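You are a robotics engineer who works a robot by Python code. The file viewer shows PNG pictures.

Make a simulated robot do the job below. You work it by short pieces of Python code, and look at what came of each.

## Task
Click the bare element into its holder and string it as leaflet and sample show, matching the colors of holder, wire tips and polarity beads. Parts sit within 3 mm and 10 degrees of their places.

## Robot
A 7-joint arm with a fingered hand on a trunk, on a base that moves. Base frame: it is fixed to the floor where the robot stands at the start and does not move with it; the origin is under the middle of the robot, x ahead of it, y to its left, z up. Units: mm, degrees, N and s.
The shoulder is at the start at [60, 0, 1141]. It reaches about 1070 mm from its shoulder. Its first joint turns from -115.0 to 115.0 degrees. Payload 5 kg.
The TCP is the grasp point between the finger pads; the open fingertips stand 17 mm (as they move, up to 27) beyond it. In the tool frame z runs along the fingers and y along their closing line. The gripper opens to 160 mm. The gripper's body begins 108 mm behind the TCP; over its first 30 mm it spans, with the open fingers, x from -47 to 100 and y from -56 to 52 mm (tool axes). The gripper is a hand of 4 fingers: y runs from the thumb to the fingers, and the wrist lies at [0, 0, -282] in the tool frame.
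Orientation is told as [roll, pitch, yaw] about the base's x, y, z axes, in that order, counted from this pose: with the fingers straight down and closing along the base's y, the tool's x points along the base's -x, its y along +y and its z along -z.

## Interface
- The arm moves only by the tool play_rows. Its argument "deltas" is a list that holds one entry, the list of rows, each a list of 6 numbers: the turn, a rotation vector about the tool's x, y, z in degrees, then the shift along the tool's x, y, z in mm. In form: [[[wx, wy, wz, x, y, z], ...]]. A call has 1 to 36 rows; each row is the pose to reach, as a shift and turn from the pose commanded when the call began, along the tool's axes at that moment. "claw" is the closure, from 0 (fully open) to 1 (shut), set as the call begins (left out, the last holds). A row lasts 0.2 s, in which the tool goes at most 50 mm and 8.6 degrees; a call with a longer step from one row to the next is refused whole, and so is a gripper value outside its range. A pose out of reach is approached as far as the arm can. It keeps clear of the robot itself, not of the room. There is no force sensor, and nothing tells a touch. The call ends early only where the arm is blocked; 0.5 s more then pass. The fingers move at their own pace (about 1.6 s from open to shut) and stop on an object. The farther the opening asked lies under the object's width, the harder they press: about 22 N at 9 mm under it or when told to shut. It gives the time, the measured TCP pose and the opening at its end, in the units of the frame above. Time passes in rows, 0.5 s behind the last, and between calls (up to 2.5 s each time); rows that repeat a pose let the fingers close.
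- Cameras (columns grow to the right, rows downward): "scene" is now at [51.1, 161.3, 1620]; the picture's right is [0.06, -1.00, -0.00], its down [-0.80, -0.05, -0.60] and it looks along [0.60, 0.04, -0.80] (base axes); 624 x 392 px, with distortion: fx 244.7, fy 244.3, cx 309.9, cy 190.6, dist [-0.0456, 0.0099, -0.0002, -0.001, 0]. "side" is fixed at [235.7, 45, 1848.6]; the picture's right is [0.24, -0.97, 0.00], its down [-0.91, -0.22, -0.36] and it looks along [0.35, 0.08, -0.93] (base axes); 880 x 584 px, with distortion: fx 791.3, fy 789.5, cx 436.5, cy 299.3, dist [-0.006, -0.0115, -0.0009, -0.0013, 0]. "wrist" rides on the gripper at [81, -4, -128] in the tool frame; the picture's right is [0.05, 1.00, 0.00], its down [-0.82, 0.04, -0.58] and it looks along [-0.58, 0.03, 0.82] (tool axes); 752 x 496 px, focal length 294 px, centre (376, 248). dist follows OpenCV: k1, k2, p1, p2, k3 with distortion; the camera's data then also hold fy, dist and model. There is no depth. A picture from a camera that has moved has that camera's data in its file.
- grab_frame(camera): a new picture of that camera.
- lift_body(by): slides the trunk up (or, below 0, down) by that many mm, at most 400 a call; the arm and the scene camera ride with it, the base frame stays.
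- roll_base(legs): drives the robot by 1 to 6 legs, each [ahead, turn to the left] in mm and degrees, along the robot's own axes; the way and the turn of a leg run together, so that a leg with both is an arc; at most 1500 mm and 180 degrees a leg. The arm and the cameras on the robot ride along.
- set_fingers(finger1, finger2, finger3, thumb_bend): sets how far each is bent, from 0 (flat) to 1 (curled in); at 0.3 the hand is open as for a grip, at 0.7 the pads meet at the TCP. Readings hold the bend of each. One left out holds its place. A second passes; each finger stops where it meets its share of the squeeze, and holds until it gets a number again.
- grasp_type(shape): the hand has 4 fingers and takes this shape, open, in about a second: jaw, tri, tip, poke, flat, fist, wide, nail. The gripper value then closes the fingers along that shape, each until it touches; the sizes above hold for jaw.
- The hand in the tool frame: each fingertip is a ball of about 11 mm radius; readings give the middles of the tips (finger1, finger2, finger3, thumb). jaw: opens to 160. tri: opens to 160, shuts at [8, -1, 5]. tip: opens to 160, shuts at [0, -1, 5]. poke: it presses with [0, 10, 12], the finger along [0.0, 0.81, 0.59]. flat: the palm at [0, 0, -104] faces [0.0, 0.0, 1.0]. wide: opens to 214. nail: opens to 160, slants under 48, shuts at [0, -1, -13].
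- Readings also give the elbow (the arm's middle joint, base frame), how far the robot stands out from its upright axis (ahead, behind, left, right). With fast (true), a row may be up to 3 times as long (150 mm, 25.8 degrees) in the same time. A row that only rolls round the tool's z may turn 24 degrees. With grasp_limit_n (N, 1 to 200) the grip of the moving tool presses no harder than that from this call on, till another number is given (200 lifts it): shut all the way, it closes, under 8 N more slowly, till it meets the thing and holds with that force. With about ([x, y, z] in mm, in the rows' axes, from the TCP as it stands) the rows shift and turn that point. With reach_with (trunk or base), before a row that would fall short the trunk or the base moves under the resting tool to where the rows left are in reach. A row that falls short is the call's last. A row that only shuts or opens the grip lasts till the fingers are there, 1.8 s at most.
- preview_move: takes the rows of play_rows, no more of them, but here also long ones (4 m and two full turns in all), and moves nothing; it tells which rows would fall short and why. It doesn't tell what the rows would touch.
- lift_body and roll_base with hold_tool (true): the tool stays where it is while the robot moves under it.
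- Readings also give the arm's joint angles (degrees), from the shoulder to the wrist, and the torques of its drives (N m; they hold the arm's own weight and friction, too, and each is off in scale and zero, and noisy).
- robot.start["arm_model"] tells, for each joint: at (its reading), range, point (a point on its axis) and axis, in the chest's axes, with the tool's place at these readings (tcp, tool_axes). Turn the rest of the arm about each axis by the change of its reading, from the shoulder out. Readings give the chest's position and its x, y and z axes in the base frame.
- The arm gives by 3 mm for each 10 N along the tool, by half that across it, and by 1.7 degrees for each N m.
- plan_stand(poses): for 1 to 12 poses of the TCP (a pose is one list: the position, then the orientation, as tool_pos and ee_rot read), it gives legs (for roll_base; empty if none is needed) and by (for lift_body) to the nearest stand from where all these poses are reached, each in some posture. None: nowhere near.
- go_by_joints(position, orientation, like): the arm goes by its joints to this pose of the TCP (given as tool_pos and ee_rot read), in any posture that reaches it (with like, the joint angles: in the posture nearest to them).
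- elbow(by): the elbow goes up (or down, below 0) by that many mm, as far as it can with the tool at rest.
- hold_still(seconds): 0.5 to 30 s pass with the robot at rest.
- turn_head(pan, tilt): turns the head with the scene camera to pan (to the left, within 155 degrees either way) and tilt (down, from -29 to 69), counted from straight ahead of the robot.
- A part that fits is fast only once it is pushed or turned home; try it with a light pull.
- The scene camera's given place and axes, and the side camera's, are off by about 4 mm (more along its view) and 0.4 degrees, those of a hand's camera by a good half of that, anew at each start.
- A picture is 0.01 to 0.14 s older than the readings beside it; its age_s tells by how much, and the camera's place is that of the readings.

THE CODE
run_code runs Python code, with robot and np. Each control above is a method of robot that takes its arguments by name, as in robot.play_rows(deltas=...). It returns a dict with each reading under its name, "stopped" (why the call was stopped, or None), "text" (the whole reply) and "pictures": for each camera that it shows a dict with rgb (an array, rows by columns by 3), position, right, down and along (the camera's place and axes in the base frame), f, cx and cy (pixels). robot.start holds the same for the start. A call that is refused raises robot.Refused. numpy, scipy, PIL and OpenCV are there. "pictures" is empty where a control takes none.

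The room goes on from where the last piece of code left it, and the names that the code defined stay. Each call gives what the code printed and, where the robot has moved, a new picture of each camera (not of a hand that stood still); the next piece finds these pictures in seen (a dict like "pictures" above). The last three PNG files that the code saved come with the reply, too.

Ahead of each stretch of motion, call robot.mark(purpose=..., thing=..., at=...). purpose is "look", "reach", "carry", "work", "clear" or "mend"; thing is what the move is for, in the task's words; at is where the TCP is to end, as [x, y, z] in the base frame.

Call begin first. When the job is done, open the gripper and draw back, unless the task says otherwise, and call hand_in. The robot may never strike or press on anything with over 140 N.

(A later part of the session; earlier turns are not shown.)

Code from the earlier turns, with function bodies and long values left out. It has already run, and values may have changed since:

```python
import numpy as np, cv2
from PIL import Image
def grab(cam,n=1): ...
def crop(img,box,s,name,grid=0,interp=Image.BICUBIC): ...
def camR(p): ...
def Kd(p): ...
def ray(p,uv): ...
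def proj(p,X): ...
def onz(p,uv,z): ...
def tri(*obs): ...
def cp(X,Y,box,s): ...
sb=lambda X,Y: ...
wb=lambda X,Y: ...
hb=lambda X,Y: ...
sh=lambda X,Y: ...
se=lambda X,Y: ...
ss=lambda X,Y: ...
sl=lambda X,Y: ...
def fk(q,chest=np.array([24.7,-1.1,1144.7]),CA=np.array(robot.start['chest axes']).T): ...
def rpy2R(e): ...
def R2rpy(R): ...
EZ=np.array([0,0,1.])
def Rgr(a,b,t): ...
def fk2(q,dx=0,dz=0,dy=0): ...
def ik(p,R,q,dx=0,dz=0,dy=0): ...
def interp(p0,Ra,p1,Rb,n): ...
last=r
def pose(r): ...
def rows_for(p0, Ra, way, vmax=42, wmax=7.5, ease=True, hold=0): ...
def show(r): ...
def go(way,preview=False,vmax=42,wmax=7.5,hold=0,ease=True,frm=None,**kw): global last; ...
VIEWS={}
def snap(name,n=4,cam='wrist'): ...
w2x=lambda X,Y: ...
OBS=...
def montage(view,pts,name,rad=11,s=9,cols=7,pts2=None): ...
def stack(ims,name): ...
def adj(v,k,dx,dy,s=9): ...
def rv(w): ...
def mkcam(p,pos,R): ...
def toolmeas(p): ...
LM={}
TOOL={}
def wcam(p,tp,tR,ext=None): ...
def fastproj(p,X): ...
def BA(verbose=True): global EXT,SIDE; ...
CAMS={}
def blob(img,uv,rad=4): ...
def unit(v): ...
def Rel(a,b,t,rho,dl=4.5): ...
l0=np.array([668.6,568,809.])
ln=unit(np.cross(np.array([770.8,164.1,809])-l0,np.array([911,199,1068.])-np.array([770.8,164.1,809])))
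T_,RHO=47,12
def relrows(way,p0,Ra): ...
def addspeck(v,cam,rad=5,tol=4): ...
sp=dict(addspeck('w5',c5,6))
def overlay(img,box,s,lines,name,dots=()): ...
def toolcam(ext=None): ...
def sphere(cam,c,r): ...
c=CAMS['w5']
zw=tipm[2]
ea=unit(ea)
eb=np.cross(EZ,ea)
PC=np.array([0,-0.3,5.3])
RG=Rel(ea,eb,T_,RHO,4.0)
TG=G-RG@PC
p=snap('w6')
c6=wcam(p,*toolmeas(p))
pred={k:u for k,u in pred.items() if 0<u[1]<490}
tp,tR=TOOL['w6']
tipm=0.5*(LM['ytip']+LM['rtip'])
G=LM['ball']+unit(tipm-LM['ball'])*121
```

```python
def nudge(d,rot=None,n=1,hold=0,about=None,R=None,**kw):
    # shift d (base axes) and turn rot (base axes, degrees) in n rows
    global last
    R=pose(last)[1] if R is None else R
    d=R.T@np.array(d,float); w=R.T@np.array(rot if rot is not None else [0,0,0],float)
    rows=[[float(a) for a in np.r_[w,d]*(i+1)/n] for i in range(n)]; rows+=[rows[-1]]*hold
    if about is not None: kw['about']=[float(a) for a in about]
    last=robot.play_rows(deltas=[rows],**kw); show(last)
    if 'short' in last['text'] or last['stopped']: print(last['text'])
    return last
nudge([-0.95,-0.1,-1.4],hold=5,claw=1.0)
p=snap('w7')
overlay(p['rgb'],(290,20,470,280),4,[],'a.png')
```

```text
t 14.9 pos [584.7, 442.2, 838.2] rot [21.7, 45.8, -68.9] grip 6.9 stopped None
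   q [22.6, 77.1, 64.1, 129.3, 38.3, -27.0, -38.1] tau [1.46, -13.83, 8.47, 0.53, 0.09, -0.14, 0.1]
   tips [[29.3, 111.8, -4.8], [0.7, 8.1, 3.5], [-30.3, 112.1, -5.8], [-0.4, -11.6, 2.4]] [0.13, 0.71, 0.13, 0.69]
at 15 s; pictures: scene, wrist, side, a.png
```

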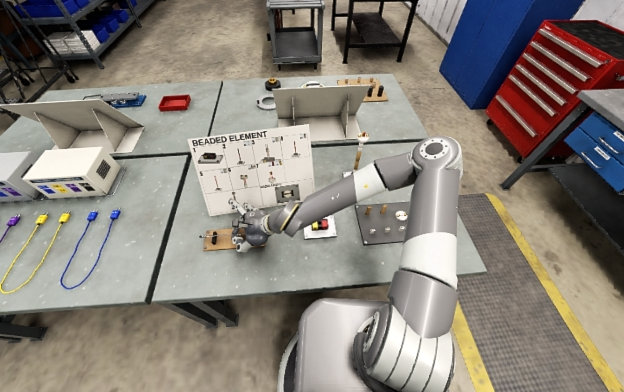

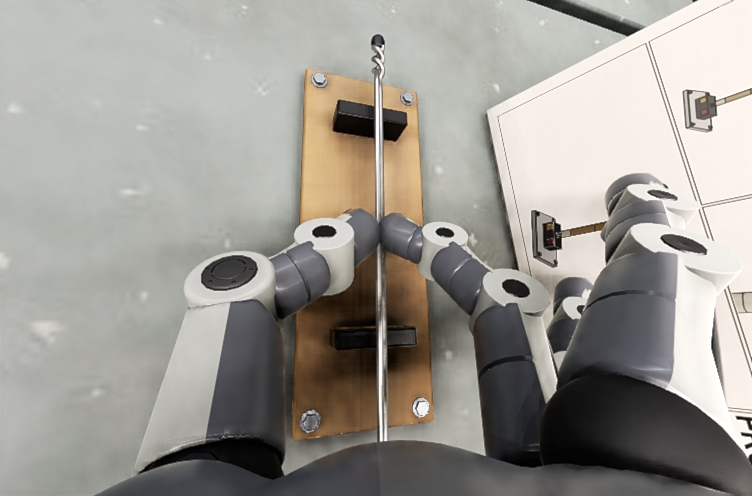

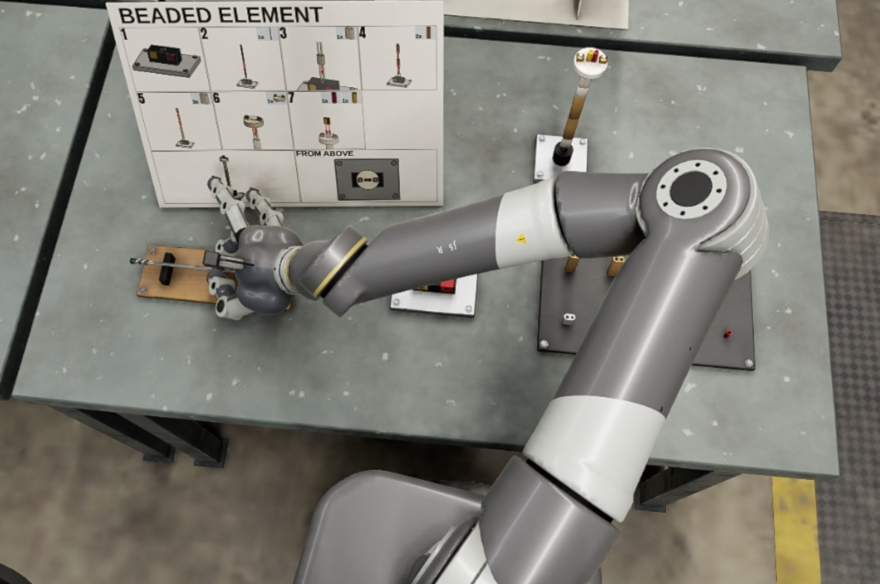

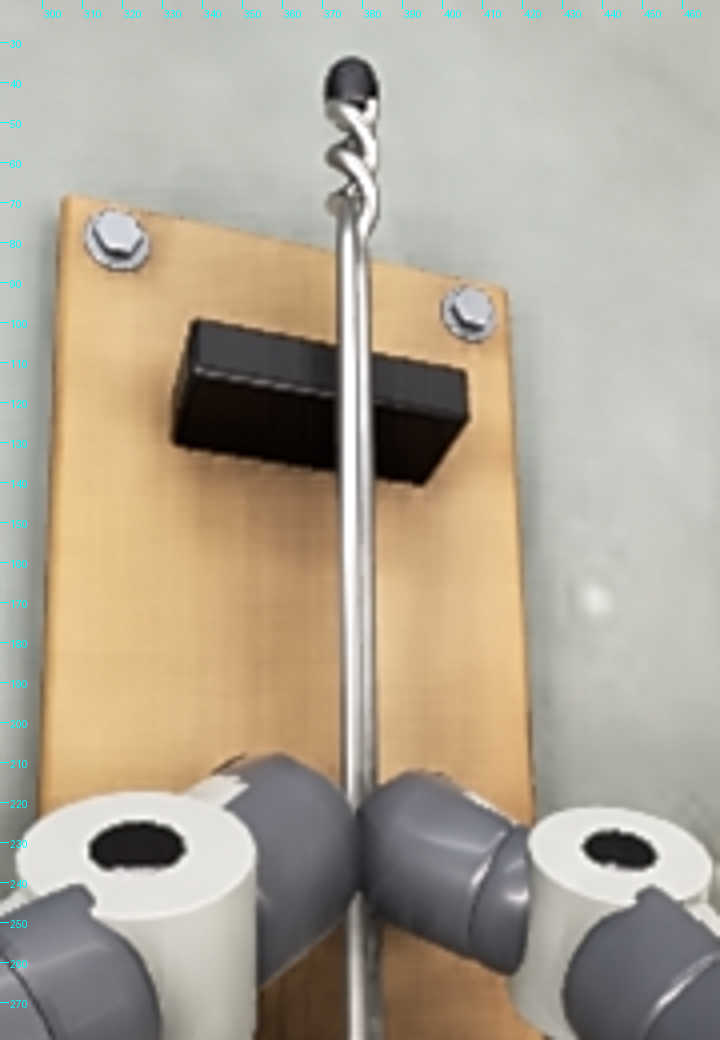

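```python
def track(v0,v1,k,u1,rad=8,srch=6):
    # follow a mark from one wrist view to another by template matching
    a=VIEWS[v0]['rgb'].astype(np.float32).mean(2); b=VIEWS[v1]['rgb'].astype(np.float32).mean(2); u0=OBS[v0][k]
    T=cv2.getRectSubPix(a,(2*rad+1,2*rad+1),tuple(map(float,u0))); I=cv2.getRectSubPix(b,(2*(rad+srch)+1,)*2,tuple(map(float,u1)))
    m=cv2.matchTemplate(cv2.resize(I,None,fx=8,fy=8,interpolation=cv2.INTER_CUBIC),cv2.resize(T,None,fx=8,fy=8,interpolation=cv2.INTER_CUBIC),cv2.TM_CCOEFF_NORMED)
    j,i=np.unravel_index(m.argmax(),m.shape); return (u1[0]+i/8-srch,u1[1]+j/8-srch),m.max()
OBS['w7']={}
for k in ['eLN','eLF','eRN','eRF','lBL','spw46','spw45']:
    u,sc=track('w6','w7',k,OBS['w6'][k],rad=11,srch=8); print(k,np.array(u)-OBS['w6'][k],round(float(sc),2)); OBS['w7'][k]=u
BA(False)
tp,tR=TOOL['w7']; ft=np.array(last['fingertips']); print(tp,R2rpy(tR)); print('finger',tp+tR@ft[1],'thumb',tp+tR@ft[3])
print('wire z before',LM['ball'][2],LM['ytip'][2])
print(last['text'])
Sx=grab('side',4); Hx=grab('scene',4)
crop(Sx['rgb'],(120,230,330,330),7,'a.png',10)
stack([overlay(VIEWS['w6']['rgb'],(345,25,410,110),8,[],None),overlay(VIEWS['w7']['rgb'],(345,25,410,110),8,[],None)],'b.png')
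overlay(VIEWS['w7']['rgb'],(330,200,430,450),5,[],'c.png')
```

```text
eLN [1.25 3.75] 0.92
eLF [0.12 3.5 ] 0.95
eRN [ 3.38 -5.25] 0.44
eRF [0.25 0.5 ] 0.97
lBL [-0.88  3.38] 0.99
spw46 [-0.12  2.75] 1.0
spw45 [3.5  2.75] 1.0
EXT [ 1.03 -1.76  0.91  0.08 -0.09  0.15] sd [1.07 1.27 1.63 0.12 0.14 0.12] SIDE [-1.11 -1.22  3.03 -0.04  0.    0.03] pp [0.02 0.01]
w0 dpose [ 0.47 -0.01  0.    0.04  0.   -0.03] rms 0.15 {}
w1 dpose [-0.44 -0.28 -0.34 -0.02  0.03 -0.02] rms 0.09 {}
w2 dpose [ 0.23  0.14  0.35 -0.03 -0.03  0.01] rms 0.08 {}
w3 dpose [-0.46  0.2  -0.03  0.02  0.   -0.03] rms 0.06 {}
w4 dpose [ 0.22  0.33 -0.22 -0.03  0.01  0.08] rms 0.14 {}
w5 dpose [ 0.3   0.42 -0.17 -0.02  0.02  0.06] rms 0.21 {'spw45': [-0.7, 0.2]}
w6 dpose [ 0.16 -0.56  0.25  0.01  0.01 -0.02] rms 0.22 {}
w7 dpose [-0.48 -0.23  0.08  0.01 -0.05 -0.07] rms 1.13 {'eRN': [-0.8, 3.9], 'eRF': [0.1, -0.8], 'spw45': [1.2, 0.0]}
s0 {}
[583.6  442.02 838.11] [ 21.82  45.75 -69.03]
finger [591.6  445.8  838.45] thumb [572.8  442.6  833.26]
wire z before 830.9349786776227 831.1843621423752
time_s: 14.9
tool_pos: [584.7, 442.2, 838.2]
ee_rot: [21.7, 45.8, -68.9]
grip_width: 6.9
shape: tip
bend: [0.13, 0.71, 0.13, 0.69]
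fingertips: [[29.3, 111.8, -4.8], [0.7, 8.1, 3.5], [-30.3, 112.1, -5.8], [-0.4, -11.6, 2.4]]
joint angles: [22.6, 77.1, 64.1, 129.3, 38.3, -27.0, -38.1]
joint torques: [1.46, -13.83, 8.47, 0.53, 0.09, -0.14, 0.1]
elbow: [592.6, -113.3, 1210.3]
joints allow a turn about the tool's z of: [130.0, -360.0]
trunk travel left (down, up): [-750.0, 240.0]
robot x, y, heading: [171.7, 3.0, -0.2]
stands out: [547.0, 302.0, 485.0, 345.0]
chest position: [181.9, 0.7, 1144.6]
chest axes: [[0.9999, -0.0002, -0.0124], [0.0002, 1.0, -0.0004], [0.0124, 0.0004, 0.9999]]
head pan, tilt: [3.6, 52.0]
at 15 s; pictures: a.png, b.png, c.png
```

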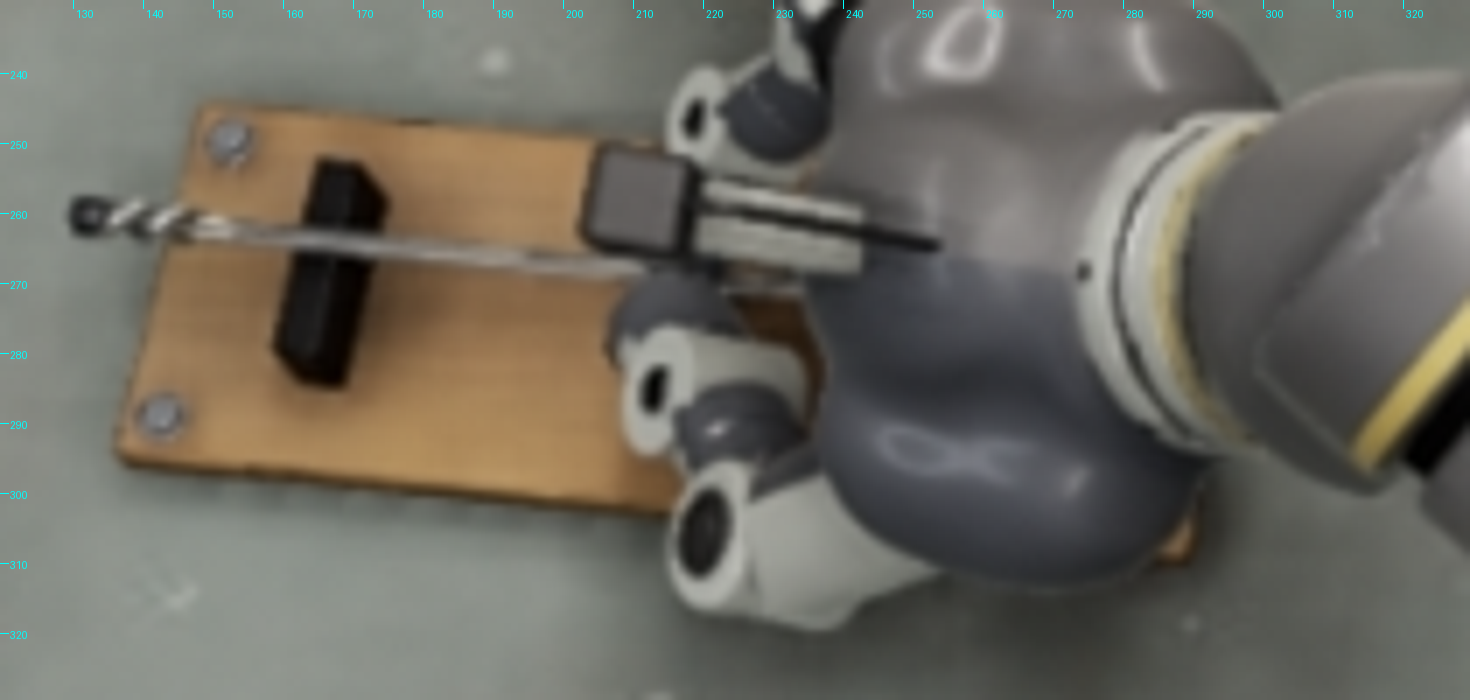

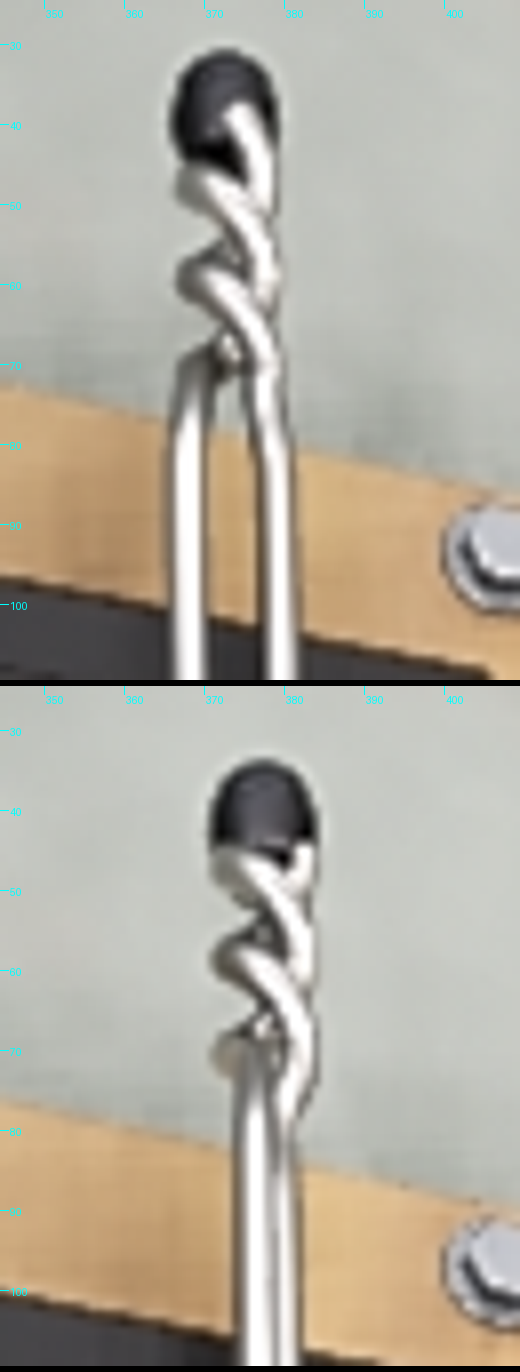

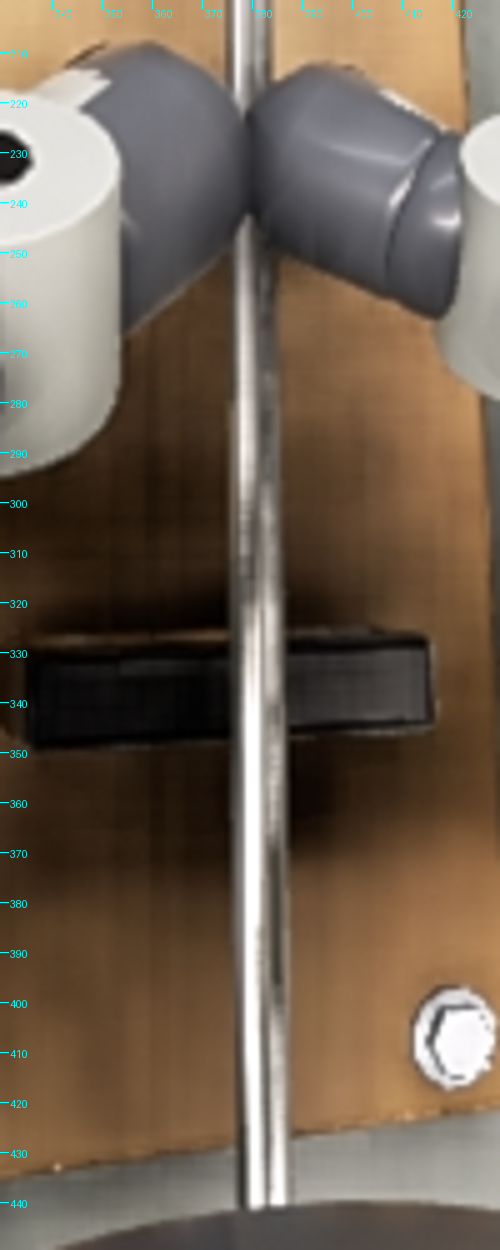

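```python
del OBS['w7']['eRN'],OBS['w7']['spw45']
robot.mark(purpose="carry",thing="bare element",at=[584,442,855])
nudge([0,0,20],n=4)
p=snap('w8'); Sx=grab('side',4)
stack([overlay(VIEWS['w7']['rgb'],(345,25,410,110),8,[],None),overlay(VIEWS['w8']['rgb'],(345,25,410,110),8,[],None)],'b.png')
crop(Sx['rgb'],(110,225,330,330),7,'a.png',10)
```

```text
t 16.2 pos [583.7, 441.8, 854.4] rot [21.5, 45.6, -69.2] grip 5.9 stopped None
   q [22.7, 73.8, 65.3, 130.4, 40.2, -25.9, -37.2] tau [0.5, -15.25, 12.47, -1.14, -0.77, 0.49, 0.0]
   tips [[30.0, 93.7, 4.2], [0.7, 8.1, 3.5], [-29.6, 94.9, 4.6], [-0.4, -11.6, 2.4]] [0.27, 0.71, 0.27, 0.69]
at 16 s; pictures: scene, wrist, side, b.png, a.png
```

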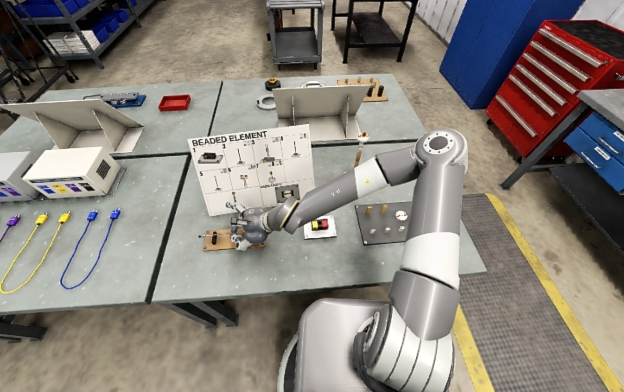

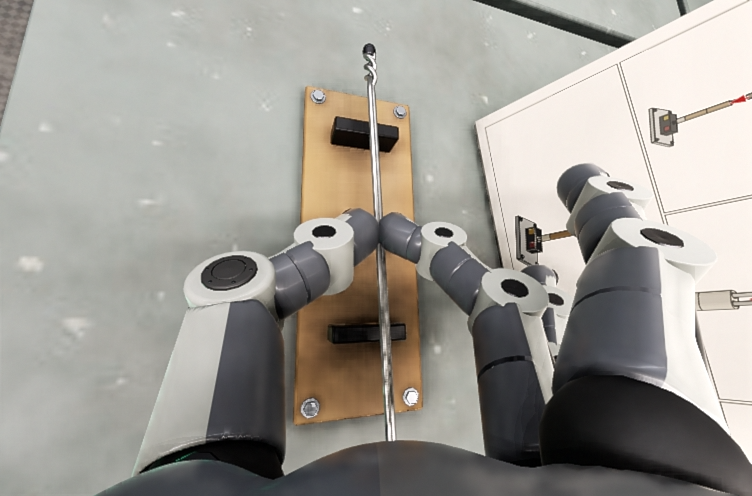

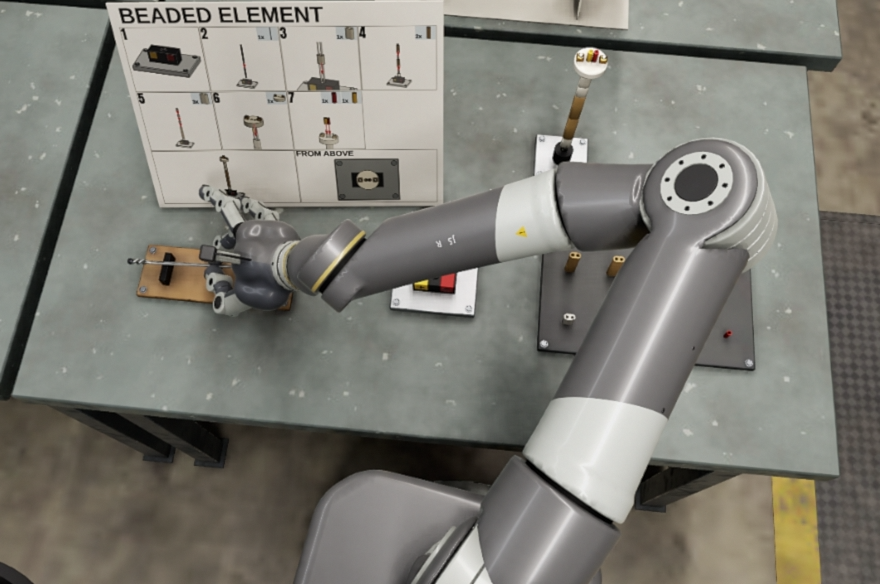

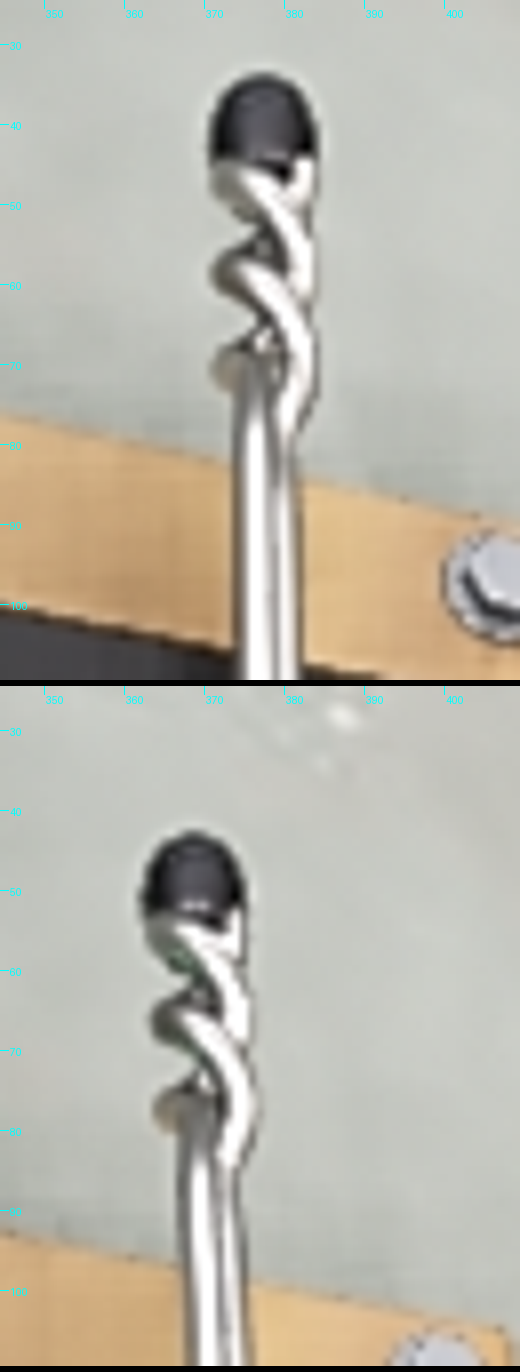

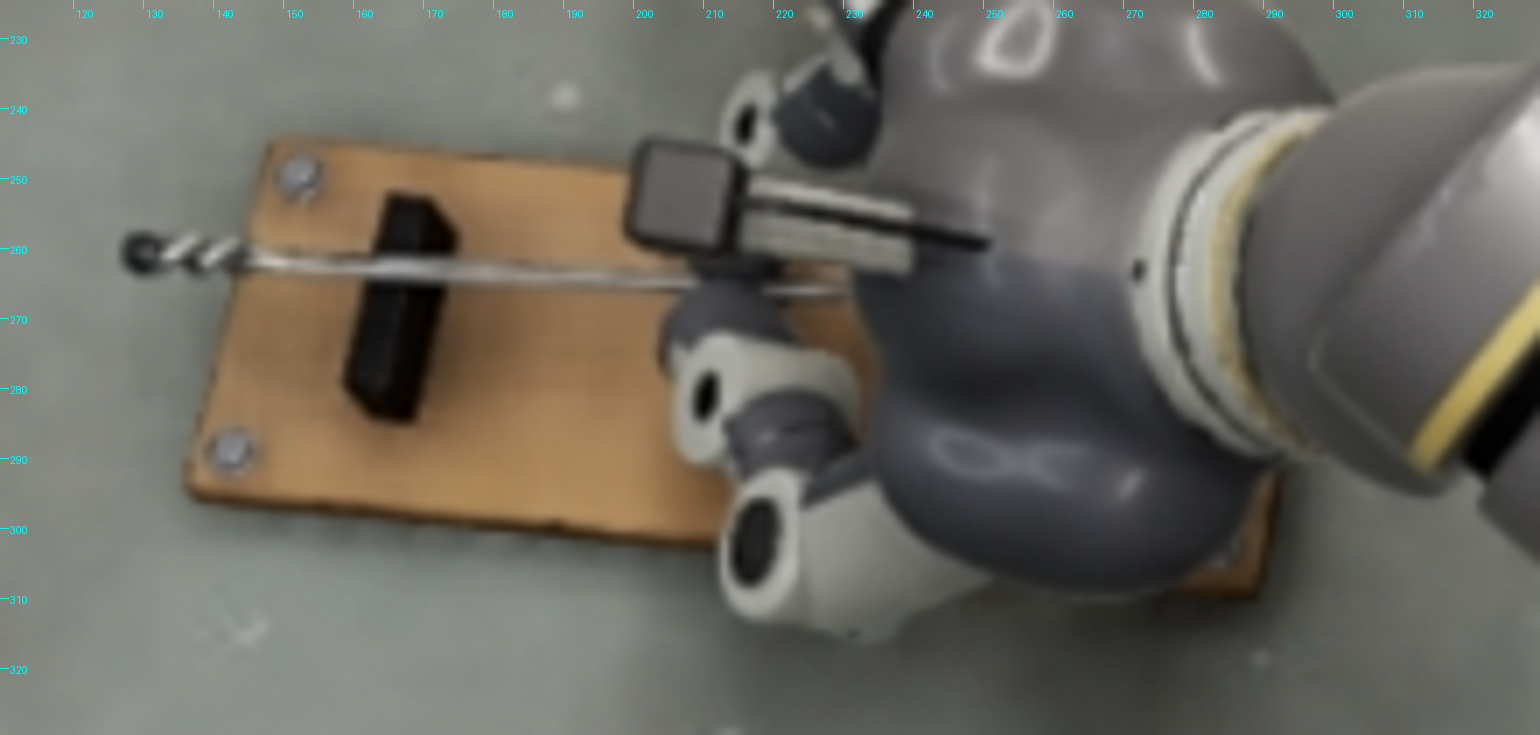

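```python
def prof(img,y0,y1,x0,x1,slope=0):
    g=img.astype(np.float32); xs=np.arange(x0,x1,0.25,dtype=np.float32)
    return xs,np.mean([cv2.remap(g,(xs+slope*(y-(y0+y1)/2))[None].astype(np.float32),np.full((1,len(xs)),y,np.float32),cv2.INTER_LINEAR)[0] for y in range(y0,y1)],0)
def edges(img,y0,y1,x0,x1,slope=0):
    xs,c=prof(img,y0,y1,x0,x1,slope); s=(c[:,0]-c[:,2])/(c[:,0]+1)   # saturation of the wood
    bg=np.linspace(s[:4].mean(),s[-4:].mean(),len(s)); w=np.clip(1-s/bg,0,1)
    i=np.where(np.diff((w>.5).astype(int))!=0)[0]; return xs[i]+.125
for y in (160,180,200,370,400):
    print(y,'w6',edges(VIEWS['w6']['rgb'],y-5,y+5,358,400,.015),'w7',edges(VIEWS['w7']['rgb'],y-5,y+5,365,396,.012),'w8',edges(VIEWS['w8']['rgb'],y-5,y+5,365,402,.06))
p=VIEWS['w8']
OBS['w8']={}
c8=wcam(p,*toolmeas(p)); c8['cx']=375.5;c8['cy']=247.5
for k in ['eLN','eLF','eRF','lBL','spw46']:
    u,sc=track('w7','w8',k,proj(c8,LM[k]),rad=9,srch=5); print(k,round(float(sc),2)); OBS['w8'][k]=u
BA(False); tp,tR=TOOL['w8']
B,e=tri((CAMS['w8'],(368.7,50.3)),(CAMS['s0'],cp(143,254,(110,225),7))); print('ball',B,e,'tool',tR.T@(B-tp))
pc=np.array([0.15,-0.8,3.0]); Bt=tR.T@(B-tp); print('dist',np.linalg.norm(Bt-pc),'axis world',tR@unit(pc-Bt))
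overlay(p['rgb'],(350,60,410,220),7,[],'a.png');overlay(p['rgb'],(355,290,415,450),7,[],'b.png')
```

```text
160 w6 [366.62 370.88 378.62 382.88] w7 [374.62 382.62] w8 [371.12 378.62]
180 w6 [366.62 371.12 379.12 383.12] w7 [375.12 382.88] w8 [372.38 379.62]
200 w6 [367.12 371.38 379.62 383.62] w7 [375.38 382.88] w8 [373.38 380.88]
370 w6 [367.62 375.12 382.38 389.12] w7 [375.62 387.12] w8 [381.38 391.12]
400 w6 [368.62 374.62 383.62 389.12] w7 [376.88 387.12] w8 [383.62 391.88]
eLN 0.87
eLF 0.88
eRF 0.84
lBL 0.99
spw46 0.99
EXT [ 1.04 -1.69  0.84  0.08 -0.09  0.16] sd [1.07 1.27 1.62 0.12 0.14 0.12] SIDE [-1.05 -1.17  2.95 -0.04 -0.    0.02] pp [0.02 0.01]
w0 dpose [ 0.48  0.    0.    0.04  0.   -0.03] rms 0.15 {}
w1 dpose [-0.44 -0.28 -0.34 -0.02  0.03 -0.02] rms 0.09 {}
w2 dpose [ 0.22  0.12  0.35 -0.03 -0.03  0.01] rms 0.08 {}
w3 dpose [-0.46  0.21 -0.03  0.03  0.   -0.03] rms 0.06 {}
w4 dpose [ 0.25  0.35 -0.23 -0.03 -0.01  0.07] rms 0.12 {}
w5 dpose [ 0.39  0.41 -0.19 -0.02  0.01  0.06] rms 0.12 {}
w6 dpose [ 0.26 -0.62  0.27  0.   -0.01 -0.02] rms 0.14 {}
w7 dpose [-0.16  0.18 -0.3   0.01  0.   -0.02] rms 0.04 {}
w8 dpose [-0.53 -0.36  0.4   0.01  0.   -0.03] rms 0.11 {}
s0 {}
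ball [564.64 561.88 844.09] [array([-0.2,  0.1]), array([-0. , -0.1])] tool [ 75.85 -10.2   95.28]
dist 119.72679386083348 axis world [ 0.15 -0.99  0.07]
at 16 s; pictures: a.png, b.png
```

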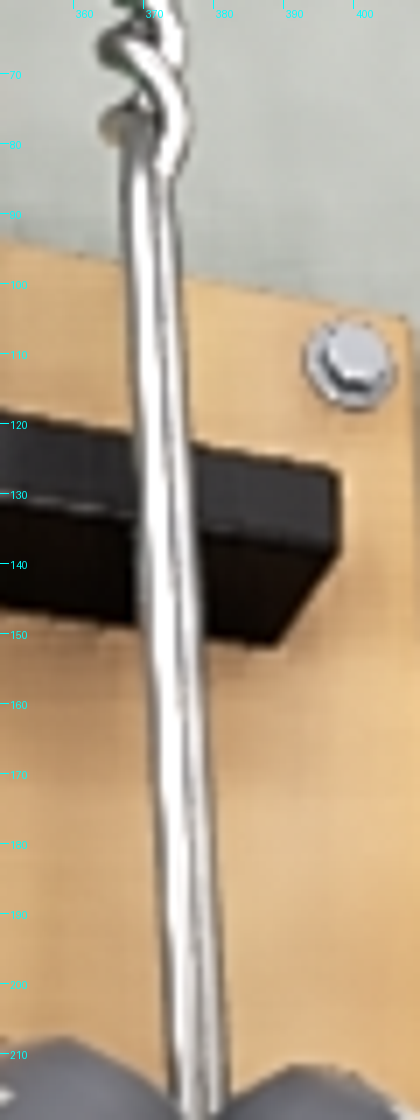

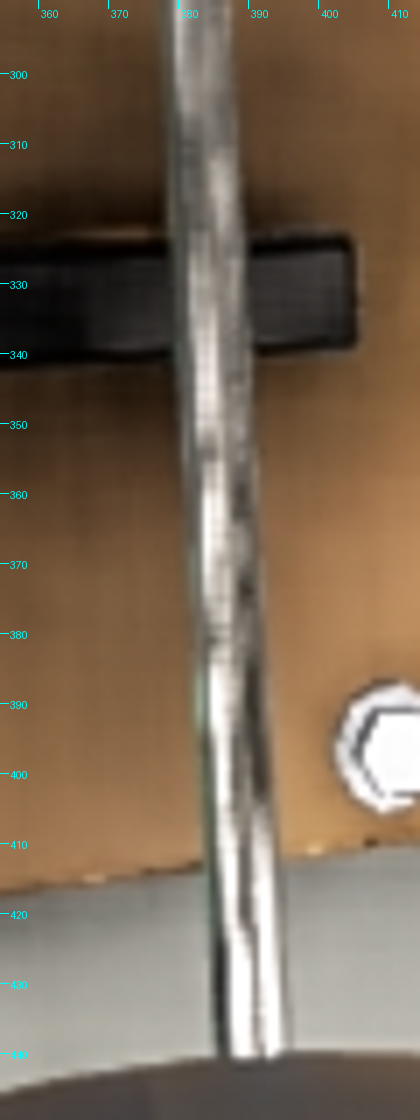

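```python
tc=toolcam()
o,v=ray(tc,(377.1,200)); 
# point of the element's axis near the pinch: on the ray, at the pinch's depth
a_t=unit(pc-Bt); Q=pc-a_t*20; Q=o+v*((Q-o)@v); a_t=unit(Q-Bt); print('Q',Q,'a_t',a_t,'axis at pinch',Bt+a_t*119.7)
cdir=tc['position']-Q; cdir=unit(cdir-a_t*(cdir@a_t)); side_=np.cross(a_t,cdir); side_*=-np.sign(side_[1])
u_t=cdir*np.cos(np.radians(14.5))+side_*np.sin(np.radians(14.5)); print('u_t',u_t)
hy=unit((LM['hLF']+LM['hLN']-LM['hRF']-LM['hRN'])*[1,1,0]); hx=np.cross(hy,EZ)
def Rfor(a_t,u_t): return np.array([EZ,hy,np.cross(EZ,hy)]).T@np.array([a_t,u_t,np.cross(a_t,u_t)])
RI=Rfor(a_t,u_t); HOLE=LM['hole'].copy(); TI=HOLE+[0,0,30]-RI@Bt; print(TI,R2rpy(RI),'wrist',TI-282*RI[:,2])
p0,Ra=TOOL['w8']
way=[(p0+[0,-25,55],interp(p0,Ra,TI,RI,12)[0][1]),(TI+[-10,45,15],interp(p0,Ra,TI,RI,12)[9][1]),(TI,RI)]
rows=rows_for(p0,Ra,way,vmax=32,wmax=6)
q=np.array(last['joint angles'])
for r_ in rows:
    R=Ra@rv(np.array(r_[:3])); pp=p0+Ra@np.array(r_[3:]); q,e=ik(pp,R,q,160)
    print(pp.round(0),'ball',(pp+R@Bt).round(0),'leaf',[int((pp+R@np.array(f)-l0)@ln-11) for f in ([-30,125,-15],[30,123,-13])],q.round(0),round(e,1),fk2(q,160)[2][3].round(0))
print(robot.preview_move(deltas=[rows])['text'])
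```

```text
Q [11.   -1.54 17.51] a_t [-0.64  0.09 -0.77] axis at pinch [-0.53  0.    3.68]
u_t [ 0.71 -0.31 -0.63]
[647.68 149.28 990.12] [   6.35  -39.65 -104.07] wrist [ 660.89  330.33 1205.93]
[583. 437. 864.] ball [565. 557. 851.] leaf [24, 48] [ 22.  70.  66. 131.  43. -26. -37.] 0.0 [ 602. -107. 1253.]
[583. 427. 886.] ball [567. 547. 867.] leaf [37, 59] [ 22.  62.  67. 132.  49. -23. -36.] 0.0 [ 586.  -96. 1305.]
[584. 413. 911.] ball [570. 532. 884.] leaf [52, 71] [ 20.  49.  66. 133.  57. -16. -37.] 0.0 [ 547.  -70. 1378.]
[588. 394. 919.] ball [578. 510. 881.] leaf [57, 71] [ 11.  34.  54. 132.  63.  -4. -38.] 0.0 [ 486.  -14. 1448.]
[593. 375. 927.] ball [586. 487. 878.] leaf [62, 72] [-10.  21.  31. 131.  50.   9. -22.] 0.0 [ 418.   48. 1489.]
[598. 356. 935.] ball [593. 463. 876.] leaf [68, 73] [-26.  17.  13. 130.  31.  17.  -4.] 0.0 [ 382.   73. 1500.]
[603. 337. 944.] ball [600. 437. 874.] leaf [73, 73] [-37.  15.   2. 128.  15.  23.  11.] 0.0 [ 363.   84. 1505.]
[607. 318. 952.] ball [607. 411. 873.] leaf [79, 74] [-43.  14.  -4. 126.   2.  30.  21.] 0.0 [ 353.   89. 1506.]
[612. 299. 960.] ball [613. 384. 872.] leaf [84, 75] [-47.  14.  -8. 123.  -7.  38.  28.] 0.0 [ 348.   93. 1507.]
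[617. 280. 968.] ball [619. 356. 873.] leaf [90, 76] [-49.  15. -11. 121. -15.  45.  31.] 0.0 [ 347.   98. 1506.]
[621. 261. 976.] ball [624. 327. 874.] leaf [95, 78] [-51.  16. -13. 118. -21.  52.  33.] 0.0 [ 348.  104. 1504.]
[626. 242. 985.] ball [629. 298. 876.] leaf [101, 79] [-52.  17. -14. 116. -27.  59.  34.] 0.0 [ 351.  112. 1500.]
[631. 223. 993.] ball [634. 268. 879.] leaf [106, 81] [-53.  19. -16. 113. -32.  66.  34.] 0.0 [ 356.  121. 1496.]
[ 635.  204. 1001.] ball [639. 238. 884.] leaf [112, 83] [-54.  20. -17. 111. -36.  73.  34.] 0.0 [ 361.  130. 1491.]
[ 640.  186. 1002.] ball [642. 208. 882.] leaf [114, 83] [-55.  23. -18. 109. -40.  78.  33.] 0.0 [ 369.  144. 1483.]
[643. 168. 996.] ball [645. 179. 875.] leaf [113, 79] [-55.  27. -20. 107. -43.  82.  33.] 0.0 [ 380.  161. 1470.]
[646. 155. 992.] ball [647. 157. 870.] leaf [112, 76] [-56.  29. -21. 106. -45.  85.  33.] 0.0 [ 389.  174. 1460.]
[648. 149. 990.] ball [647. 147. 868.] leaf [112, 75] [-56.  31. -21. 105. -46.  86.  33.] 0.0 [ 393.  180. 1454.]
every row is in reach
fingertips at the last pose, as now bent (base frame): [[746.0, 153.0, 977.0], [656.0, 146.0, 989.0], [736.0, 108.0, 1015.0], [637.0, 150.0, 988.0]]
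at 16 s; pictures: scene, wrist, side
```

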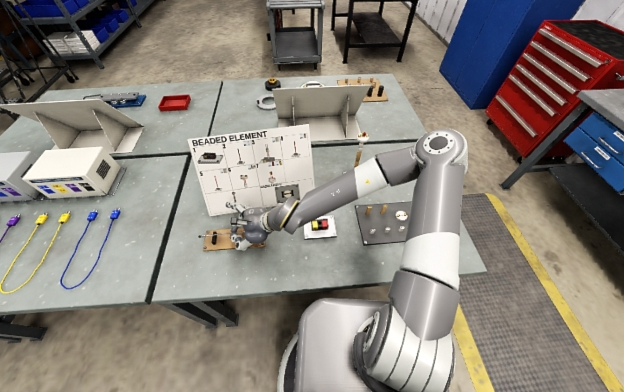

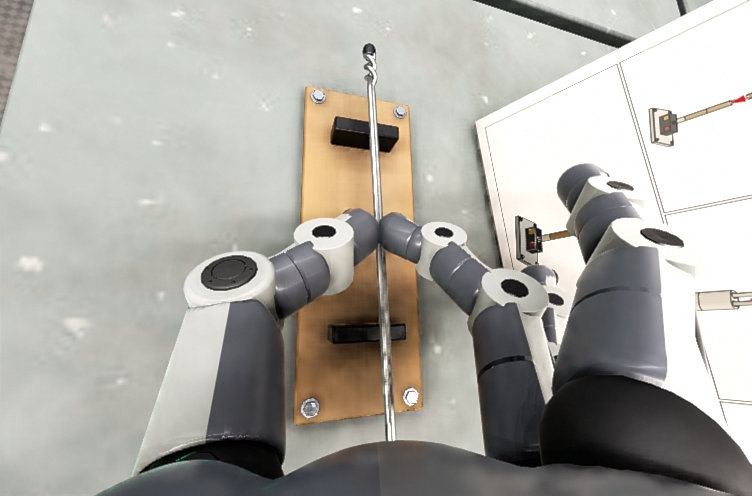

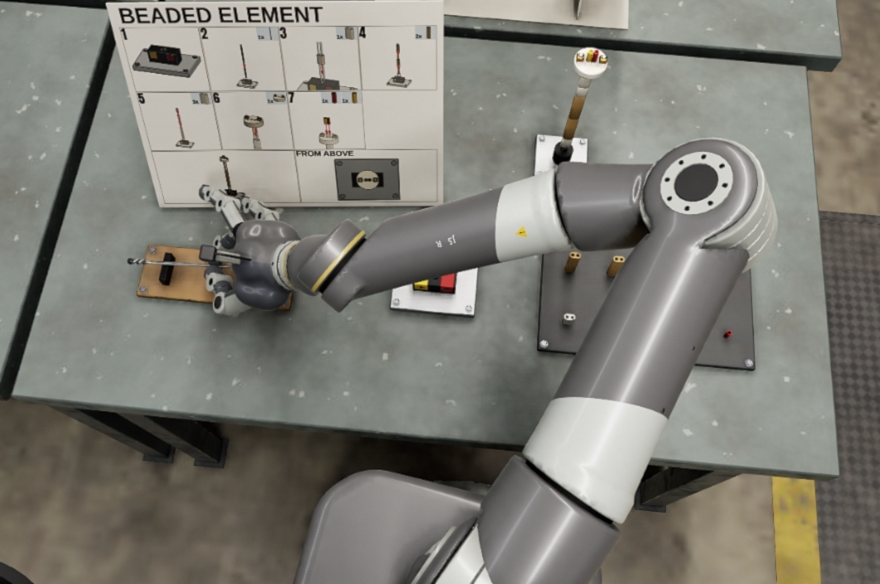

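```python
robot.mark(purpose="carry",thing="bare element",at=[float(v) for v in TI])
go(way,frm=TOOL['w8'],vmax=32,wmax=6,hold=1)
p=snap('w9'); Sx=grab('side',4); Hx=grab('scene',4)
print(toolmeas(p)[0],TI,R2rpy(RI))
Image.fromarray(p['rgb']).resize((1504,992),Image.BICUBIC).save('a.png')
```

```text
t 21.0 pos [649.2, 149.3, 989.7] rot [6.3, -39.9, -103.9] grip 5.6 stopped None
   q [-59.2, 32.3, -28.1, 105.4, -42.1, 84.2, 28.8] tau [0.53, -17.18, -5.94, -7.0, -1.4, 0.32, 0.11]
   tips [[30.0, 93.7, 4.2], [0.7, 8.1, 3.5], [-29.6, 94.9, 4.6], [-0.4, -11.6, 2.4]] [0.27, 0.71, 0.27, 0.69]
[648.53 149.36 990.31] [647.68 149.28 990.12] [   6.35  -39.65 -104.07]
at 21 s; pictures: scene, wrist, side, a.png
```

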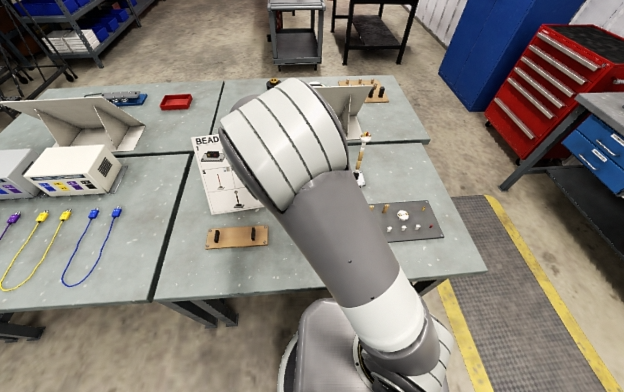

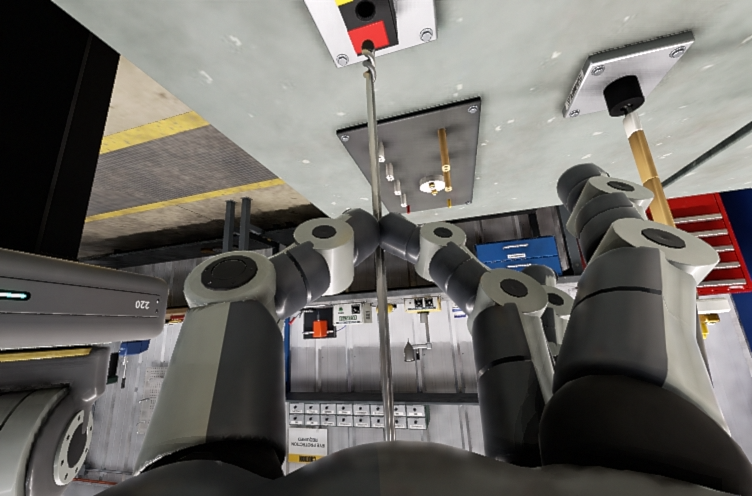

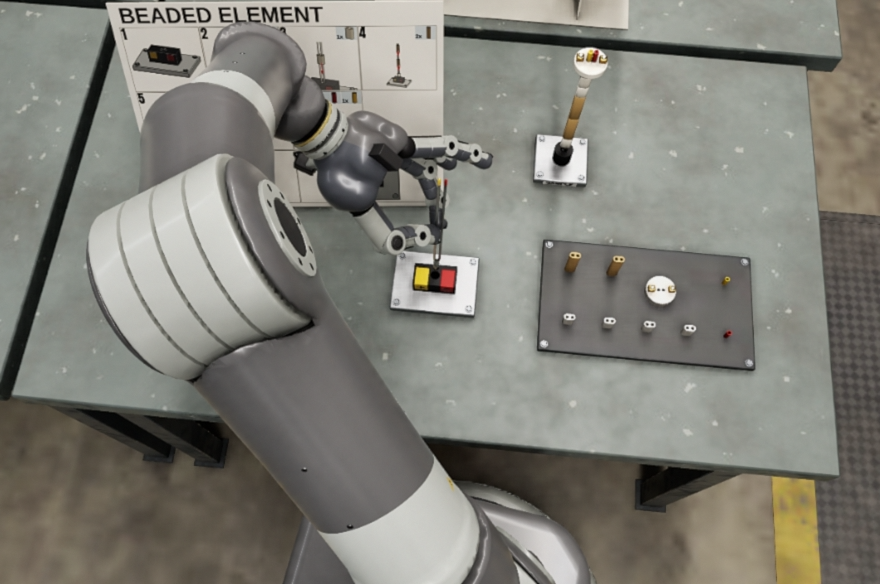

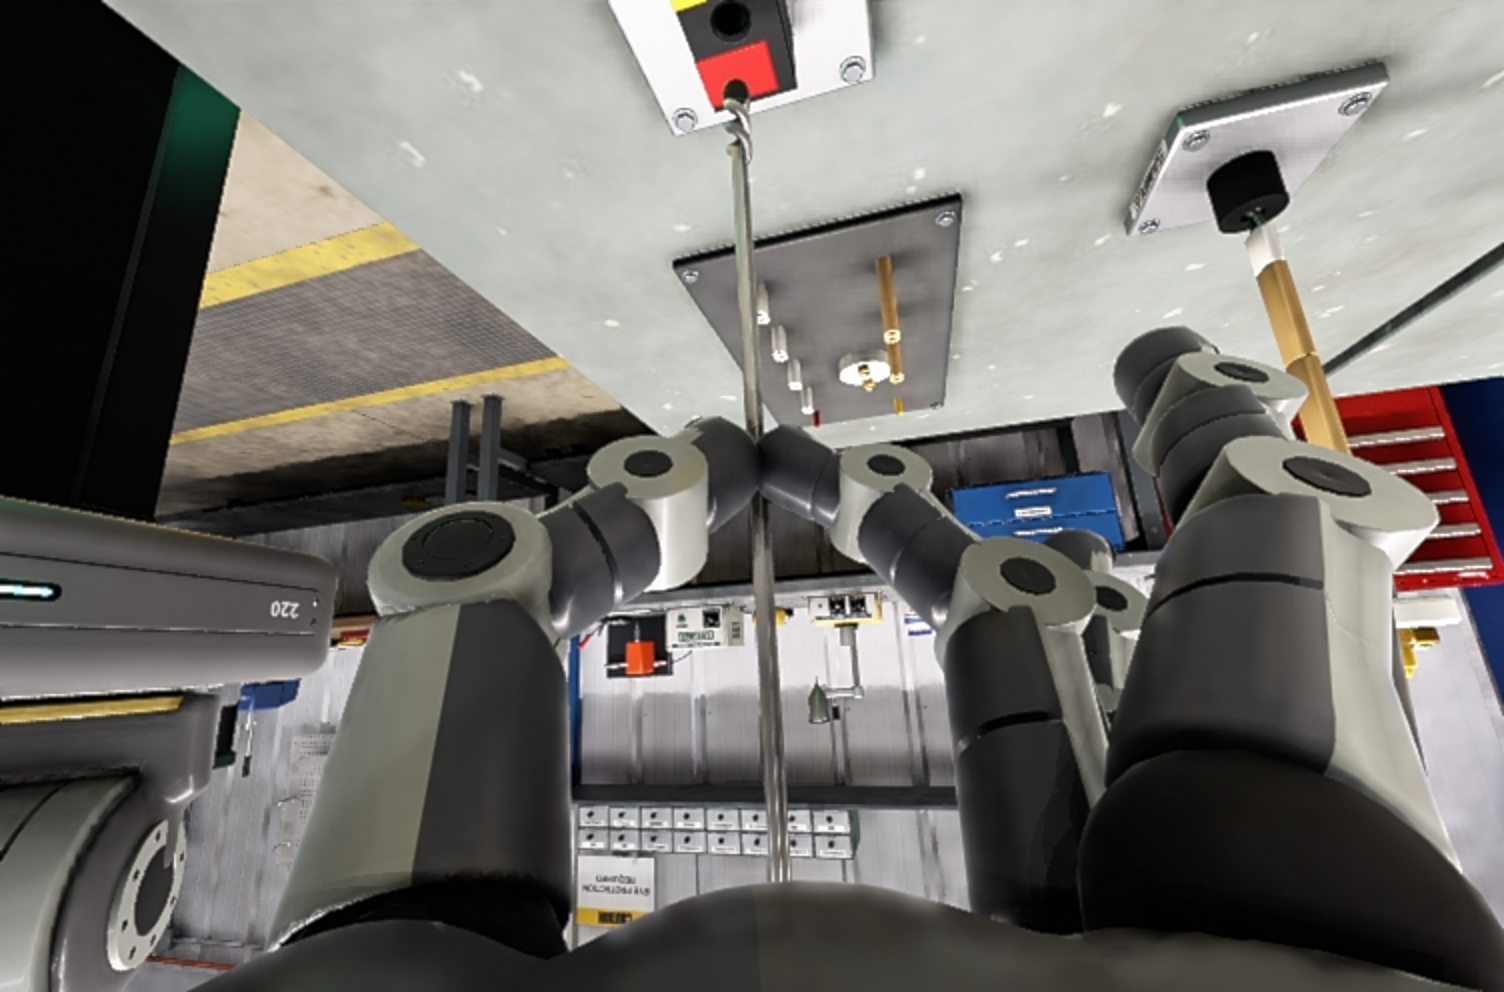

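```python
c9=wcam(p,*toolmeas(p)); c9['cx']=375.5;c9['cy']=247.5
pred={k:proj(c9,LM[k]) for k in ['hole','hRN','hRF','tLN','tLF','tRF','w1','w2','w3','t1','t2']}
montage('w9',pred,'c.png',rad=11,s=9)
overlay(p['rgb'],(325,0,425,100),10,[],'a.png')
overlay(Sx['rgb'],(410,170,470,300),9,[(proj(CAMS['s0'],[HOLE,HOLE+[0,0,275]]),(0,255,0))],'b.png')
```

```text
at 21 s; pictures: c.png, a.png, b.png
```

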